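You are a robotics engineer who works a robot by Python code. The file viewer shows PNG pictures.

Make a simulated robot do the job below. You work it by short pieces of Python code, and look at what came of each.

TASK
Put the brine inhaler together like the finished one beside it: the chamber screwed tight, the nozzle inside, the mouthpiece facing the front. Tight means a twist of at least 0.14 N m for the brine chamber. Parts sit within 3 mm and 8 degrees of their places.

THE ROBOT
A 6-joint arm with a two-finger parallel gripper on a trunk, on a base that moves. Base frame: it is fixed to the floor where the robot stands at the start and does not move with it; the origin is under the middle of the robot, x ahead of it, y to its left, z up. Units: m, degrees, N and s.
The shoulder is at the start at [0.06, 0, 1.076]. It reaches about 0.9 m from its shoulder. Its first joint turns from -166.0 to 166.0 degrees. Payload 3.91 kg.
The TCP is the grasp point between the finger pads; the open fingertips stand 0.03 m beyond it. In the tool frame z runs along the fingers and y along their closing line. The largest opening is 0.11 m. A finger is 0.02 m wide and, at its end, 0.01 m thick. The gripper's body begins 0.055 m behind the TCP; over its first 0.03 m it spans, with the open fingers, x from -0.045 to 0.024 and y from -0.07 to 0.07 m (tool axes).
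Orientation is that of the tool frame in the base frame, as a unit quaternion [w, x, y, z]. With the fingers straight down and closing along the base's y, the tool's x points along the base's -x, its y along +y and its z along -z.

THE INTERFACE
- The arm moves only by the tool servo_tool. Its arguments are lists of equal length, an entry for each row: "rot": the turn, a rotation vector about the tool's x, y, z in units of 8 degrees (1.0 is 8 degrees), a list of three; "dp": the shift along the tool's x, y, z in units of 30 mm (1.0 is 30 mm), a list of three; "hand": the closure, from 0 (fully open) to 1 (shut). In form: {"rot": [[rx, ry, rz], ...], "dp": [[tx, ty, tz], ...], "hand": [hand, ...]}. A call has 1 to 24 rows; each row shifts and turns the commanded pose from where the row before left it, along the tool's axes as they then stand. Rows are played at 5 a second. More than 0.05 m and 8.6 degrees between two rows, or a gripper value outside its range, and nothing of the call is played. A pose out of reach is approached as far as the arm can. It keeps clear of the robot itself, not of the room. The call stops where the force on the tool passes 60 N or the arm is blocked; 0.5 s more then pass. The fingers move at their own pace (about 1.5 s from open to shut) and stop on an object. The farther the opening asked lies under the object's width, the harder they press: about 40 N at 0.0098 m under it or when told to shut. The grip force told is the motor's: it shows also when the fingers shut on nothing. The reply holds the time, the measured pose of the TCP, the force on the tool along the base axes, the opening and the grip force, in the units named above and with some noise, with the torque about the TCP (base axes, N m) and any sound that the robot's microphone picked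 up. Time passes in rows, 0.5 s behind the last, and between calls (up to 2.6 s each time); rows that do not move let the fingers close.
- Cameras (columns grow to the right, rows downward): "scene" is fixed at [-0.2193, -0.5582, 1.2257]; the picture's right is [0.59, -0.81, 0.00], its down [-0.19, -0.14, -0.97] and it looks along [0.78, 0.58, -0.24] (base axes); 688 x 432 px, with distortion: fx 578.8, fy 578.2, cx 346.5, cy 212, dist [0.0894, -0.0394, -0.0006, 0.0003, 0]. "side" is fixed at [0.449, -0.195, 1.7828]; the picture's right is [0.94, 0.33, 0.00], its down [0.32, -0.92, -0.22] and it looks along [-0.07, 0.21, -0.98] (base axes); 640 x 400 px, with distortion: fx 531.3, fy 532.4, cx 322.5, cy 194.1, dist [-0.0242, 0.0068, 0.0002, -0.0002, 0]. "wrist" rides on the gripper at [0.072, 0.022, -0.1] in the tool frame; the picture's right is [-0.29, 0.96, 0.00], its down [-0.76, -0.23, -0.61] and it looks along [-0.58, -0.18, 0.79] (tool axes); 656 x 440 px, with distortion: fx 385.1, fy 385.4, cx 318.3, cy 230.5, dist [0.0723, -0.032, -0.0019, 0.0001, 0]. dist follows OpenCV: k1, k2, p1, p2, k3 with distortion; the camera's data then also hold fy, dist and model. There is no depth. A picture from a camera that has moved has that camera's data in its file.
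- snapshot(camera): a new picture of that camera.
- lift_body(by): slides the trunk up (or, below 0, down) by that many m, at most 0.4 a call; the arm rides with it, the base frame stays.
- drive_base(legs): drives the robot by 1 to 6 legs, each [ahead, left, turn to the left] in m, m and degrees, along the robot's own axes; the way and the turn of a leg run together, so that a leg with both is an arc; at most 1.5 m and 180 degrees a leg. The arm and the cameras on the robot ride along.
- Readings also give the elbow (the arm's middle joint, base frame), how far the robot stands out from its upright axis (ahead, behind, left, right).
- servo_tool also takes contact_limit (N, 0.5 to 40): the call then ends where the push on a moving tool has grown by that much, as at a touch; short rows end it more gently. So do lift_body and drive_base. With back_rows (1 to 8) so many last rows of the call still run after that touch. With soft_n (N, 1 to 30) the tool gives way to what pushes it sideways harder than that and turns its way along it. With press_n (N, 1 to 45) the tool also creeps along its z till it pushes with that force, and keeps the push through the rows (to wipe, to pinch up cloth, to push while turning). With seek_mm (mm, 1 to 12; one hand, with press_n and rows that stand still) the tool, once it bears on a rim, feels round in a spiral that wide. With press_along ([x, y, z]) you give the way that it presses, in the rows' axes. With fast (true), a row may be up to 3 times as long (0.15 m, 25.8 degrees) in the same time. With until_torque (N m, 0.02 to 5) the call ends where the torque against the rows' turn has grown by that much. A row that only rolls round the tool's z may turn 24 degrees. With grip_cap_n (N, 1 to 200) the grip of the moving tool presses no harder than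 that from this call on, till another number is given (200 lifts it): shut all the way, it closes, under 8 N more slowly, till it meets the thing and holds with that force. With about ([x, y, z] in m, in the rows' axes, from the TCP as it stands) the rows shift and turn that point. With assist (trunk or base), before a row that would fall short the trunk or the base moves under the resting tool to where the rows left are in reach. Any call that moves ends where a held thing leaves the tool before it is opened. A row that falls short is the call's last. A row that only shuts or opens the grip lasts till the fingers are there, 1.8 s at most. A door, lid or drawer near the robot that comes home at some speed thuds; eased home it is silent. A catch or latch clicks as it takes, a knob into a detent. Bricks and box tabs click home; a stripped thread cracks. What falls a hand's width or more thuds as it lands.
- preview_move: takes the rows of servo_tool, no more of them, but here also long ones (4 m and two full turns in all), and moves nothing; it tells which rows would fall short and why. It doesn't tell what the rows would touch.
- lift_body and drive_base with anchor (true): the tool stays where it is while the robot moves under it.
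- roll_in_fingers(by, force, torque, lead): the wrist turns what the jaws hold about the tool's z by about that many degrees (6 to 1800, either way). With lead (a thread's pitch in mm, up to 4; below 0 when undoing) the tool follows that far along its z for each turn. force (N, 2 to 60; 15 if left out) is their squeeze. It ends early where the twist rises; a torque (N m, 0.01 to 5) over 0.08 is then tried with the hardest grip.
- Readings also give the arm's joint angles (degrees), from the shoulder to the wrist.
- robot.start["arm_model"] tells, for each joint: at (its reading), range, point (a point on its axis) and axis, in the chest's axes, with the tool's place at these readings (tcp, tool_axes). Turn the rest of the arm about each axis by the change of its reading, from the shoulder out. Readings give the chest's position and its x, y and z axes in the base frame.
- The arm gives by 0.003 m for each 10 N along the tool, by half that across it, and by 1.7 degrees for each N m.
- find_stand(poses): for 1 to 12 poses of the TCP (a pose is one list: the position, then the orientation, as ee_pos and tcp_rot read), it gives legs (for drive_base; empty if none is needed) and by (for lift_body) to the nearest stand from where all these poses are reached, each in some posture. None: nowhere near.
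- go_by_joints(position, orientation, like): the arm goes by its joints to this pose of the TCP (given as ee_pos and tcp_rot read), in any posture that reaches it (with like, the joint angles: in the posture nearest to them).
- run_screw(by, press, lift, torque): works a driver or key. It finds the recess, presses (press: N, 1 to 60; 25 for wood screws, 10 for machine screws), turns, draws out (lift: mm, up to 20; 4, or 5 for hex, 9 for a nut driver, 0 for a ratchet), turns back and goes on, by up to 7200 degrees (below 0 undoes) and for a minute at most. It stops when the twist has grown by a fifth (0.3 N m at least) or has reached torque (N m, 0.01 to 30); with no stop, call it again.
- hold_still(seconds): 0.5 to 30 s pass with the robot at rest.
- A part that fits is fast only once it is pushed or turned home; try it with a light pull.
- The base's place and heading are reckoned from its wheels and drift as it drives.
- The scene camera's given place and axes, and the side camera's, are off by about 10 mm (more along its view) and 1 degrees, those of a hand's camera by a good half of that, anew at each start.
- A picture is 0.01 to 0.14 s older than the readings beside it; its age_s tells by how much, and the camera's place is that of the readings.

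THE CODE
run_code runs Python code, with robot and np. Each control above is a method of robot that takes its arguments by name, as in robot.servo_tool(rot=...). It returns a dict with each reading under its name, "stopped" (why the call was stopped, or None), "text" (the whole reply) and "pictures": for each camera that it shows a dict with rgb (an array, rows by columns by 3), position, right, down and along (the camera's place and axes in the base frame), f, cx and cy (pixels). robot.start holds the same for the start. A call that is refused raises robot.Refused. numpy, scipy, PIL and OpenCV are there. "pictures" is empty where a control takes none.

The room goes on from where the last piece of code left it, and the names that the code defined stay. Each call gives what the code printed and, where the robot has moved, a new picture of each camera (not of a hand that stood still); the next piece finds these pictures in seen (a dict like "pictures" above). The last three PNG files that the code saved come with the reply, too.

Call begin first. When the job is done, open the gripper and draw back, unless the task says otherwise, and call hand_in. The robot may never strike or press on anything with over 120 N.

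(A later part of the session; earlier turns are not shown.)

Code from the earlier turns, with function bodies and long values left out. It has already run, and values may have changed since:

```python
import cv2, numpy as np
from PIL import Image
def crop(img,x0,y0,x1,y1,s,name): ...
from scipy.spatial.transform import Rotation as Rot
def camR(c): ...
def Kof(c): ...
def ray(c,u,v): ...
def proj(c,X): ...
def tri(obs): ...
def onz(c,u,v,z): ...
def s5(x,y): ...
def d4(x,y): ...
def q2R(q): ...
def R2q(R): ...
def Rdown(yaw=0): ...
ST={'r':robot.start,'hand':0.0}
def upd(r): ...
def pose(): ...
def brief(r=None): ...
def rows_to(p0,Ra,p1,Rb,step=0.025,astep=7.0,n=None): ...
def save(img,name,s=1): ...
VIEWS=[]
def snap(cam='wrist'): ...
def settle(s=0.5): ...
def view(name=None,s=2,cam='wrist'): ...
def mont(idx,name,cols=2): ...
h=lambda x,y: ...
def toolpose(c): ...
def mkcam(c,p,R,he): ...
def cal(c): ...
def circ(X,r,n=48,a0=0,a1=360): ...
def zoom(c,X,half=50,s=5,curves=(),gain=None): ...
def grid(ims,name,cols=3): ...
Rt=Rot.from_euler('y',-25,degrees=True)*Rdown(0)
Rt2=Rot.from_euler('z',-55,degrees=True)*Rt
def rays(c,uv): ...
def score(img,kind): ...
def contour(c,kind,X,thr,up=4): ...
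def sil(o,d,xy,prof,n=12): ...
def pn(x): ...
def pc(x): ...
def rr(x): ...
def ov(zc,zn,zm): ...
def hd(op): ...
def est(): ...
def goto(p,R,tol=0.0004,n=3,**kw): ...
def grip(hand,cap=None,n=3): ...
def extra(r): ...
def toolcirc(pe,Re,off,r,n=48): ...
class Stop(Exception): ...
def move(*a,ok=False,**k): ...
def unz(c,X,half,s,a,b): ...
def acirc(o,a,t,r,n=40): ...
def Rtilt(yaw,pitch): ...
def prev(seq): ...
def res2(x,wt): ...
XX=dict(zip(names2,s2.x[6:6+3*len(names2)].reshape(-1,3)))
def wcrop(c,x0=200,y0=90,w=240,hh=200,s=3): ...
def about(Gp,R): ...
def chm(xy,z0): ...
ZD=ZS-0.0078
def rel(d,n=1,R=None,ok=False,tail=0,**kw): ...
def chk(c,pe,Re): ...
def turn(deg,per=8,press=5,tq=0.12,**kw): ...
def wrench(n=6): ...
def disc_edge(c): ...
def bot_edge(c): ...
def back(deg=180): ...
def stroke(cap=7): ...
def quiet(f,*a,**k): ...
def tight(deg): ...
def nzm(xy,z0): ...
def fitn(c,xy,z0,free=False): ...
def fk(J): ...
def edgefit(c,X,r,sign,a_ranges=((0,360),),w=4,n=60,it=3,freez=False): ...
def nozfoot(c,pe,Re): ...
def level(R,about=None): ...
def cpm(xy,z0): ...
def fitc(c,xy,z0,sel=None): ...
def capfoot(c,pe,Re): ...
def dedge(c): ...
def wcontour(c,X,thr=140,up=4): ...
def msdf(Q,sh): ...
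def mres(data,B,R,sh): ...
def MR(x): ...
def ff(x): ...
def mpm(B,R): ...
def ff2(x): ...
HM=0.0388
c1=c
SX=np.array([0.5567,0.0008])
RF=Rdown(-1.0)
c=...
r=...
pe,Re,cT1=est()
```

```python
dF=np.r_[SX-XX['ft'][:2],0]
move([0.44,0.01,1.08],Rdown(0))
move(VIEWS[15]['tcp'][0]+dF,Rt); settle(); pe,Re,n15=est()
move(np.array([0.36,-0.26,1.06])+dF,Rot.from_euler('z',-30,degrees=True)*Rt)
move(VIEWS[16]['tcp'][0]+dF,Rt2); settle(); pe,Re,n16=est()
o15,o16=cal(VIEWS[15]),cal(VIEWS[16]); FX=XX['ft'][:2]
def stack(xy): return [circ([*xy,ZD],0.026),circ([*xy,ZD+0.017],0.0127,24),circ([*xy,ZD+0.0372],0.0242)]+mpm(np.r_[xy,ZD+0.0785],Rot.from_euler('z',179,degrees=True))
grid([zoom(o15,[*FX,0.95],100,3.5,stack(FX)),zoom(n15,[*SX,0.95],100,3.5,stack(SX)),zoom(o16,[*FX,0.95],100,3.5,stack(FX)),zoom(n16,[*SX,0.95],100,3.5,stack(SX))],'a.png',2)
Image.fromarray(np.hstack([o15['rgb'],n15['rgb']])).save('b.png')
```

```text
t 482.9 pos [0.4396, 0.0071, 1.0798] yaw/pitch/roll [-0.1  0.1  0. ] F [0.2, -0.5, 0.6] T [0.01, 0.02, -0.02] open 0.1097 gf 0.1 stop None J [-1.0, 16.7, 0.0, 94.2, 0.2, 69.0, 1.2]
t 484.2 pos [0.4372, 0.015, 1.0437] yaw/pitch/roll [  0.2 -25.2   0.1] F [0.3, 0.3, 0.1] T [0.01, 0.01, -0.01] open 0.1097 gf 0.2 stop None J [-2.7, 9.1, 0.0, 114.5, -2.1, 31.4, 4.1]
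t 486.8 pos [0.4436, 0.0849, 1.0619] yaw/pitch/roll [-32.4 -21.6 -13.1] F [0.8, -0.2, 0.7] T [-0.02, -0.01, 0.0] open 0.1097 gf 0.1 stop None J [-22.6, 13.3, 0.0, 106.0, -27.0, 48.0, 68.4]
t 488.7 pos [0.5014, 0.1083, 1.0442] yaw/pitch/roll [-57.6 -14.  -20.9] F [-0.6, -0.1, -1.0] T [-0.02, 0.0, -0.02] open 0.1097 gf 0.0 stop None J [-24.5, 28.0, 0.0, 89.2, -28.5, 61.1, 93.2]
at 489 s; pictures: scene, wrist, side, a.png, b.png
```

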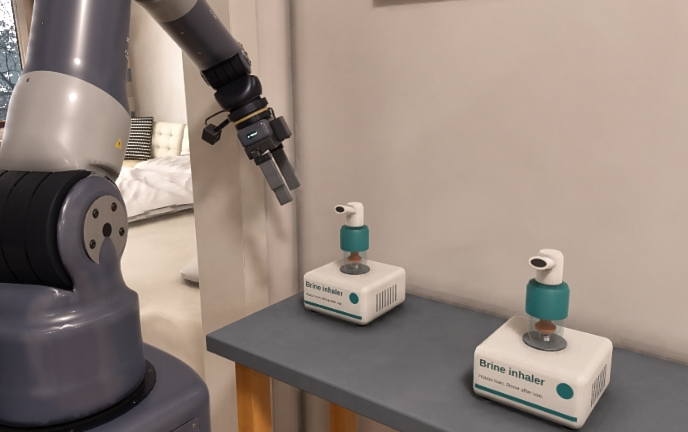

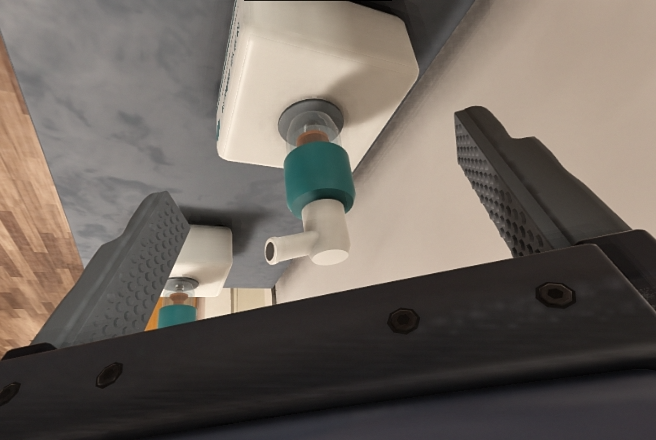

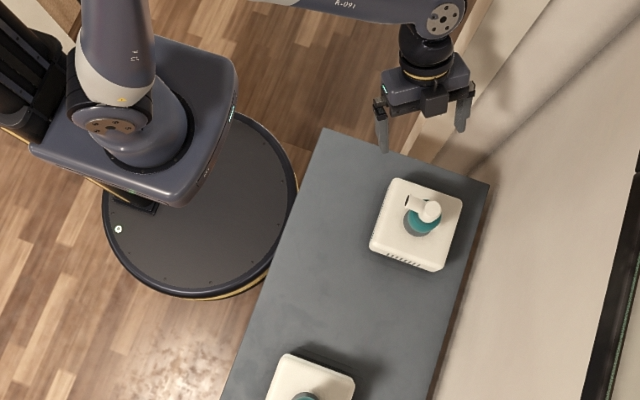

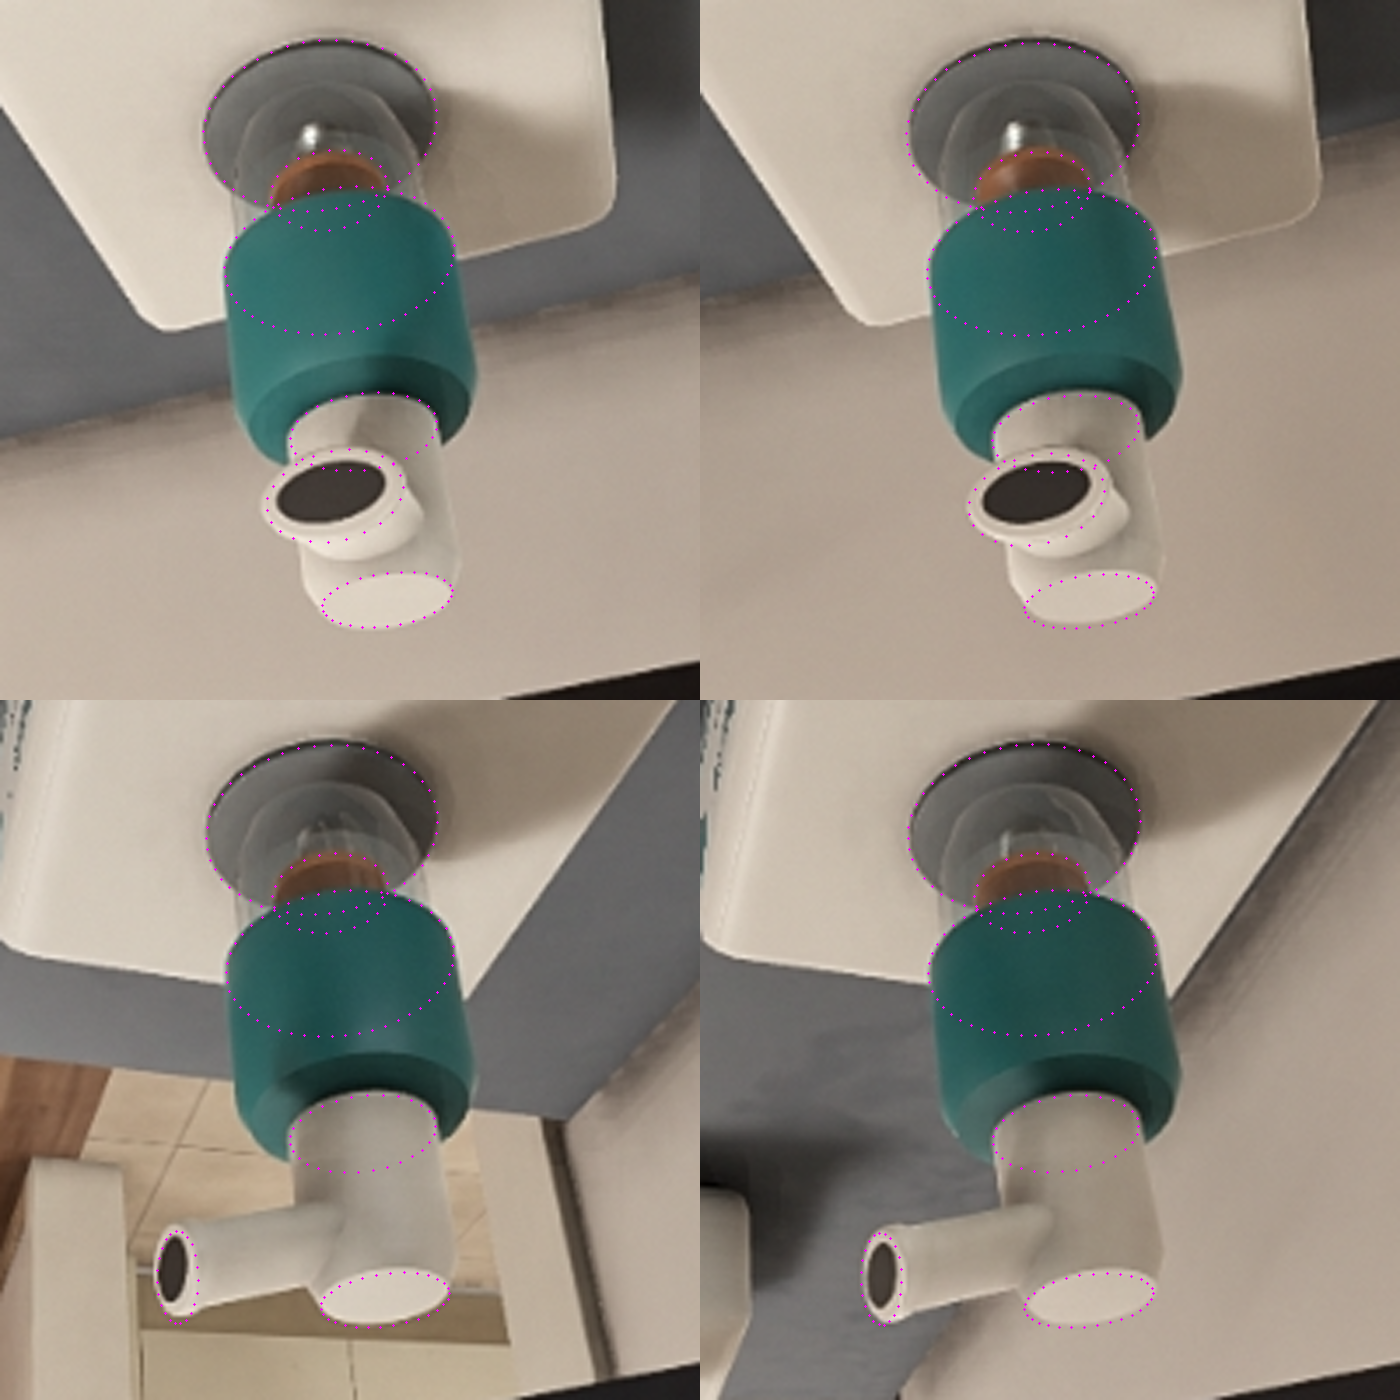

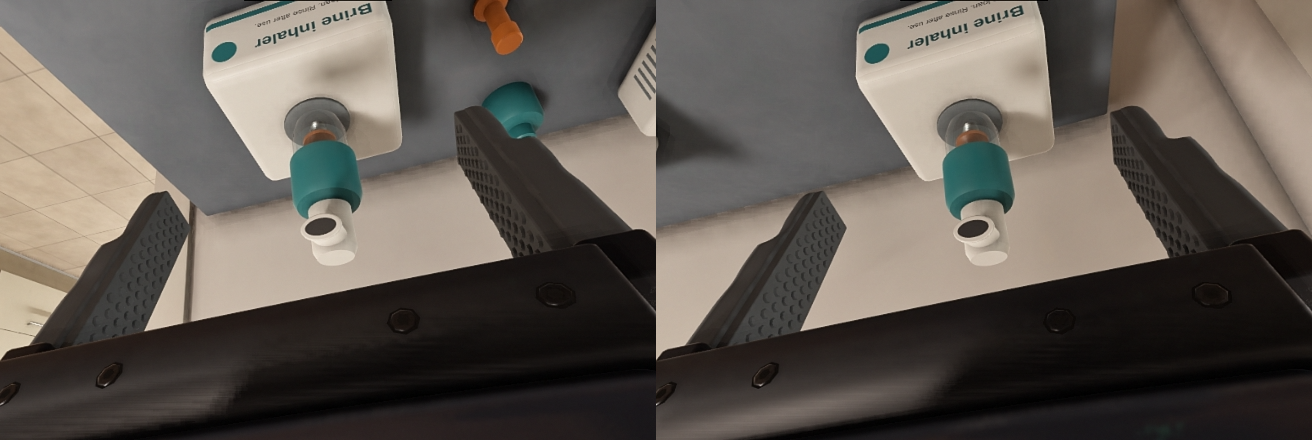

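```python
move([0.43,0.09,1.11],Rdown(-20))
move([0.36,-0.13,1.13],Rdown(0),hand=0); settle(2); extra(ST['r'])
sc=robot.snapshot(camera='scene')['pictures']['scene']['rgb']
crop(sc,200,180,640,432,3,'a.png')
```

```text
t 491.8 pos [0.4312, 0.0888, 1.1099] yaw/pitch/roll [-20.3  -0.2   0.2] F [-0.5, 0.0, 0.5] T [0.0, -0.01, -0.01] open 0.1097 gf 0.1 stop None J [-13.3, 14.8, 0.0, 90.9, 0.1, 74.0, 33.6]
t 494.7 pos [0.3599, -0.1325, 1.1301] yaw/pitch/roll [0.3 0.  0.2] F [-0.2, 0.0, -0.5] T [0.0, 0.02, 0.01] open 0.1097 gf 0.1 stop None J [23.9, 5.9, 0.0, 97.2, 0.2, 77.0, -24.2]
  > mean force: [0.0, 0.01, 0.16]
at 497 s; pictures: scene, wrist, side, a.png
```

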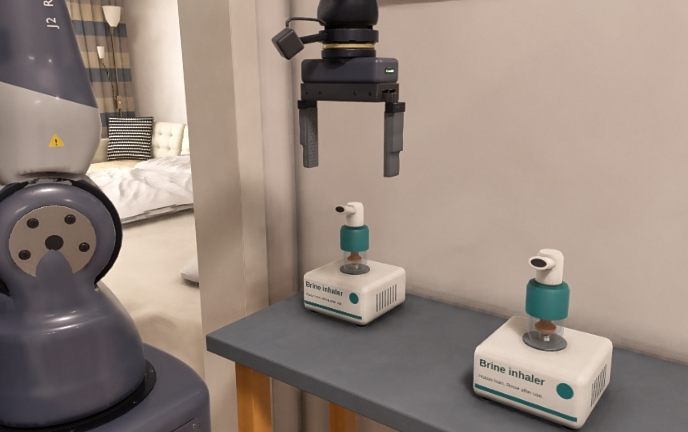

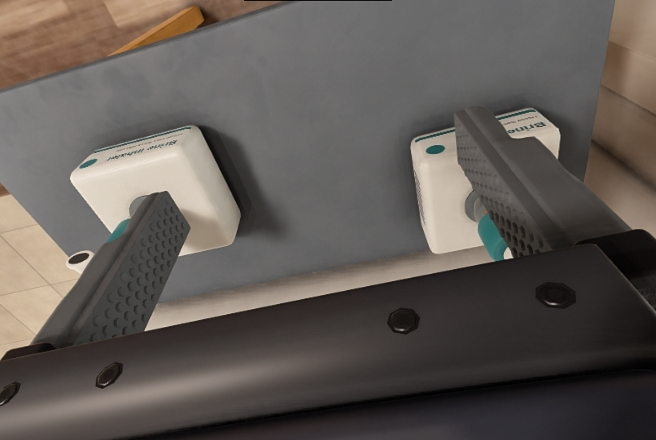

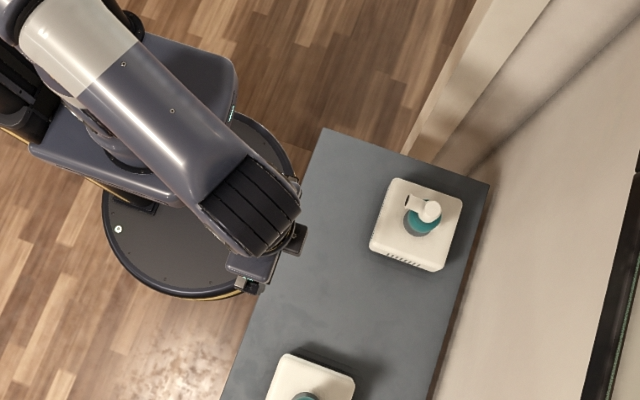

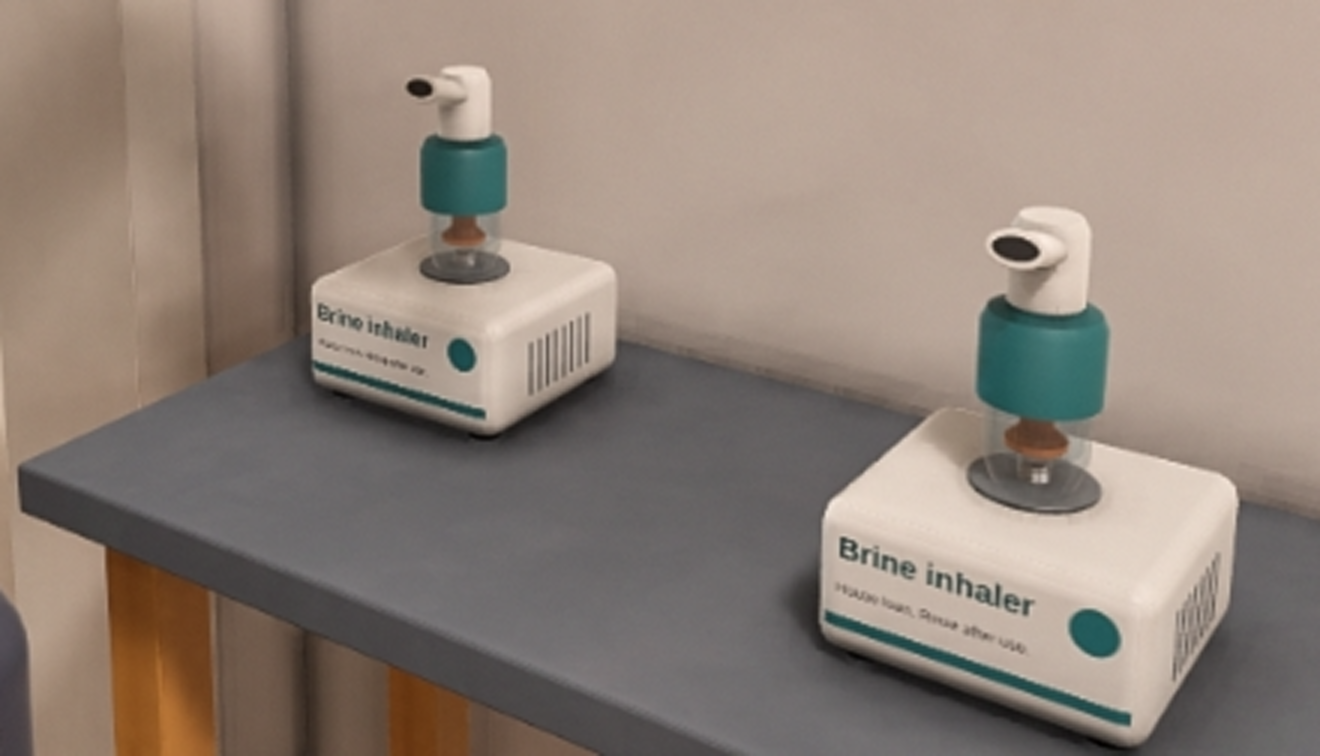

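Request:
hand_in()

```text
Handed in.
```

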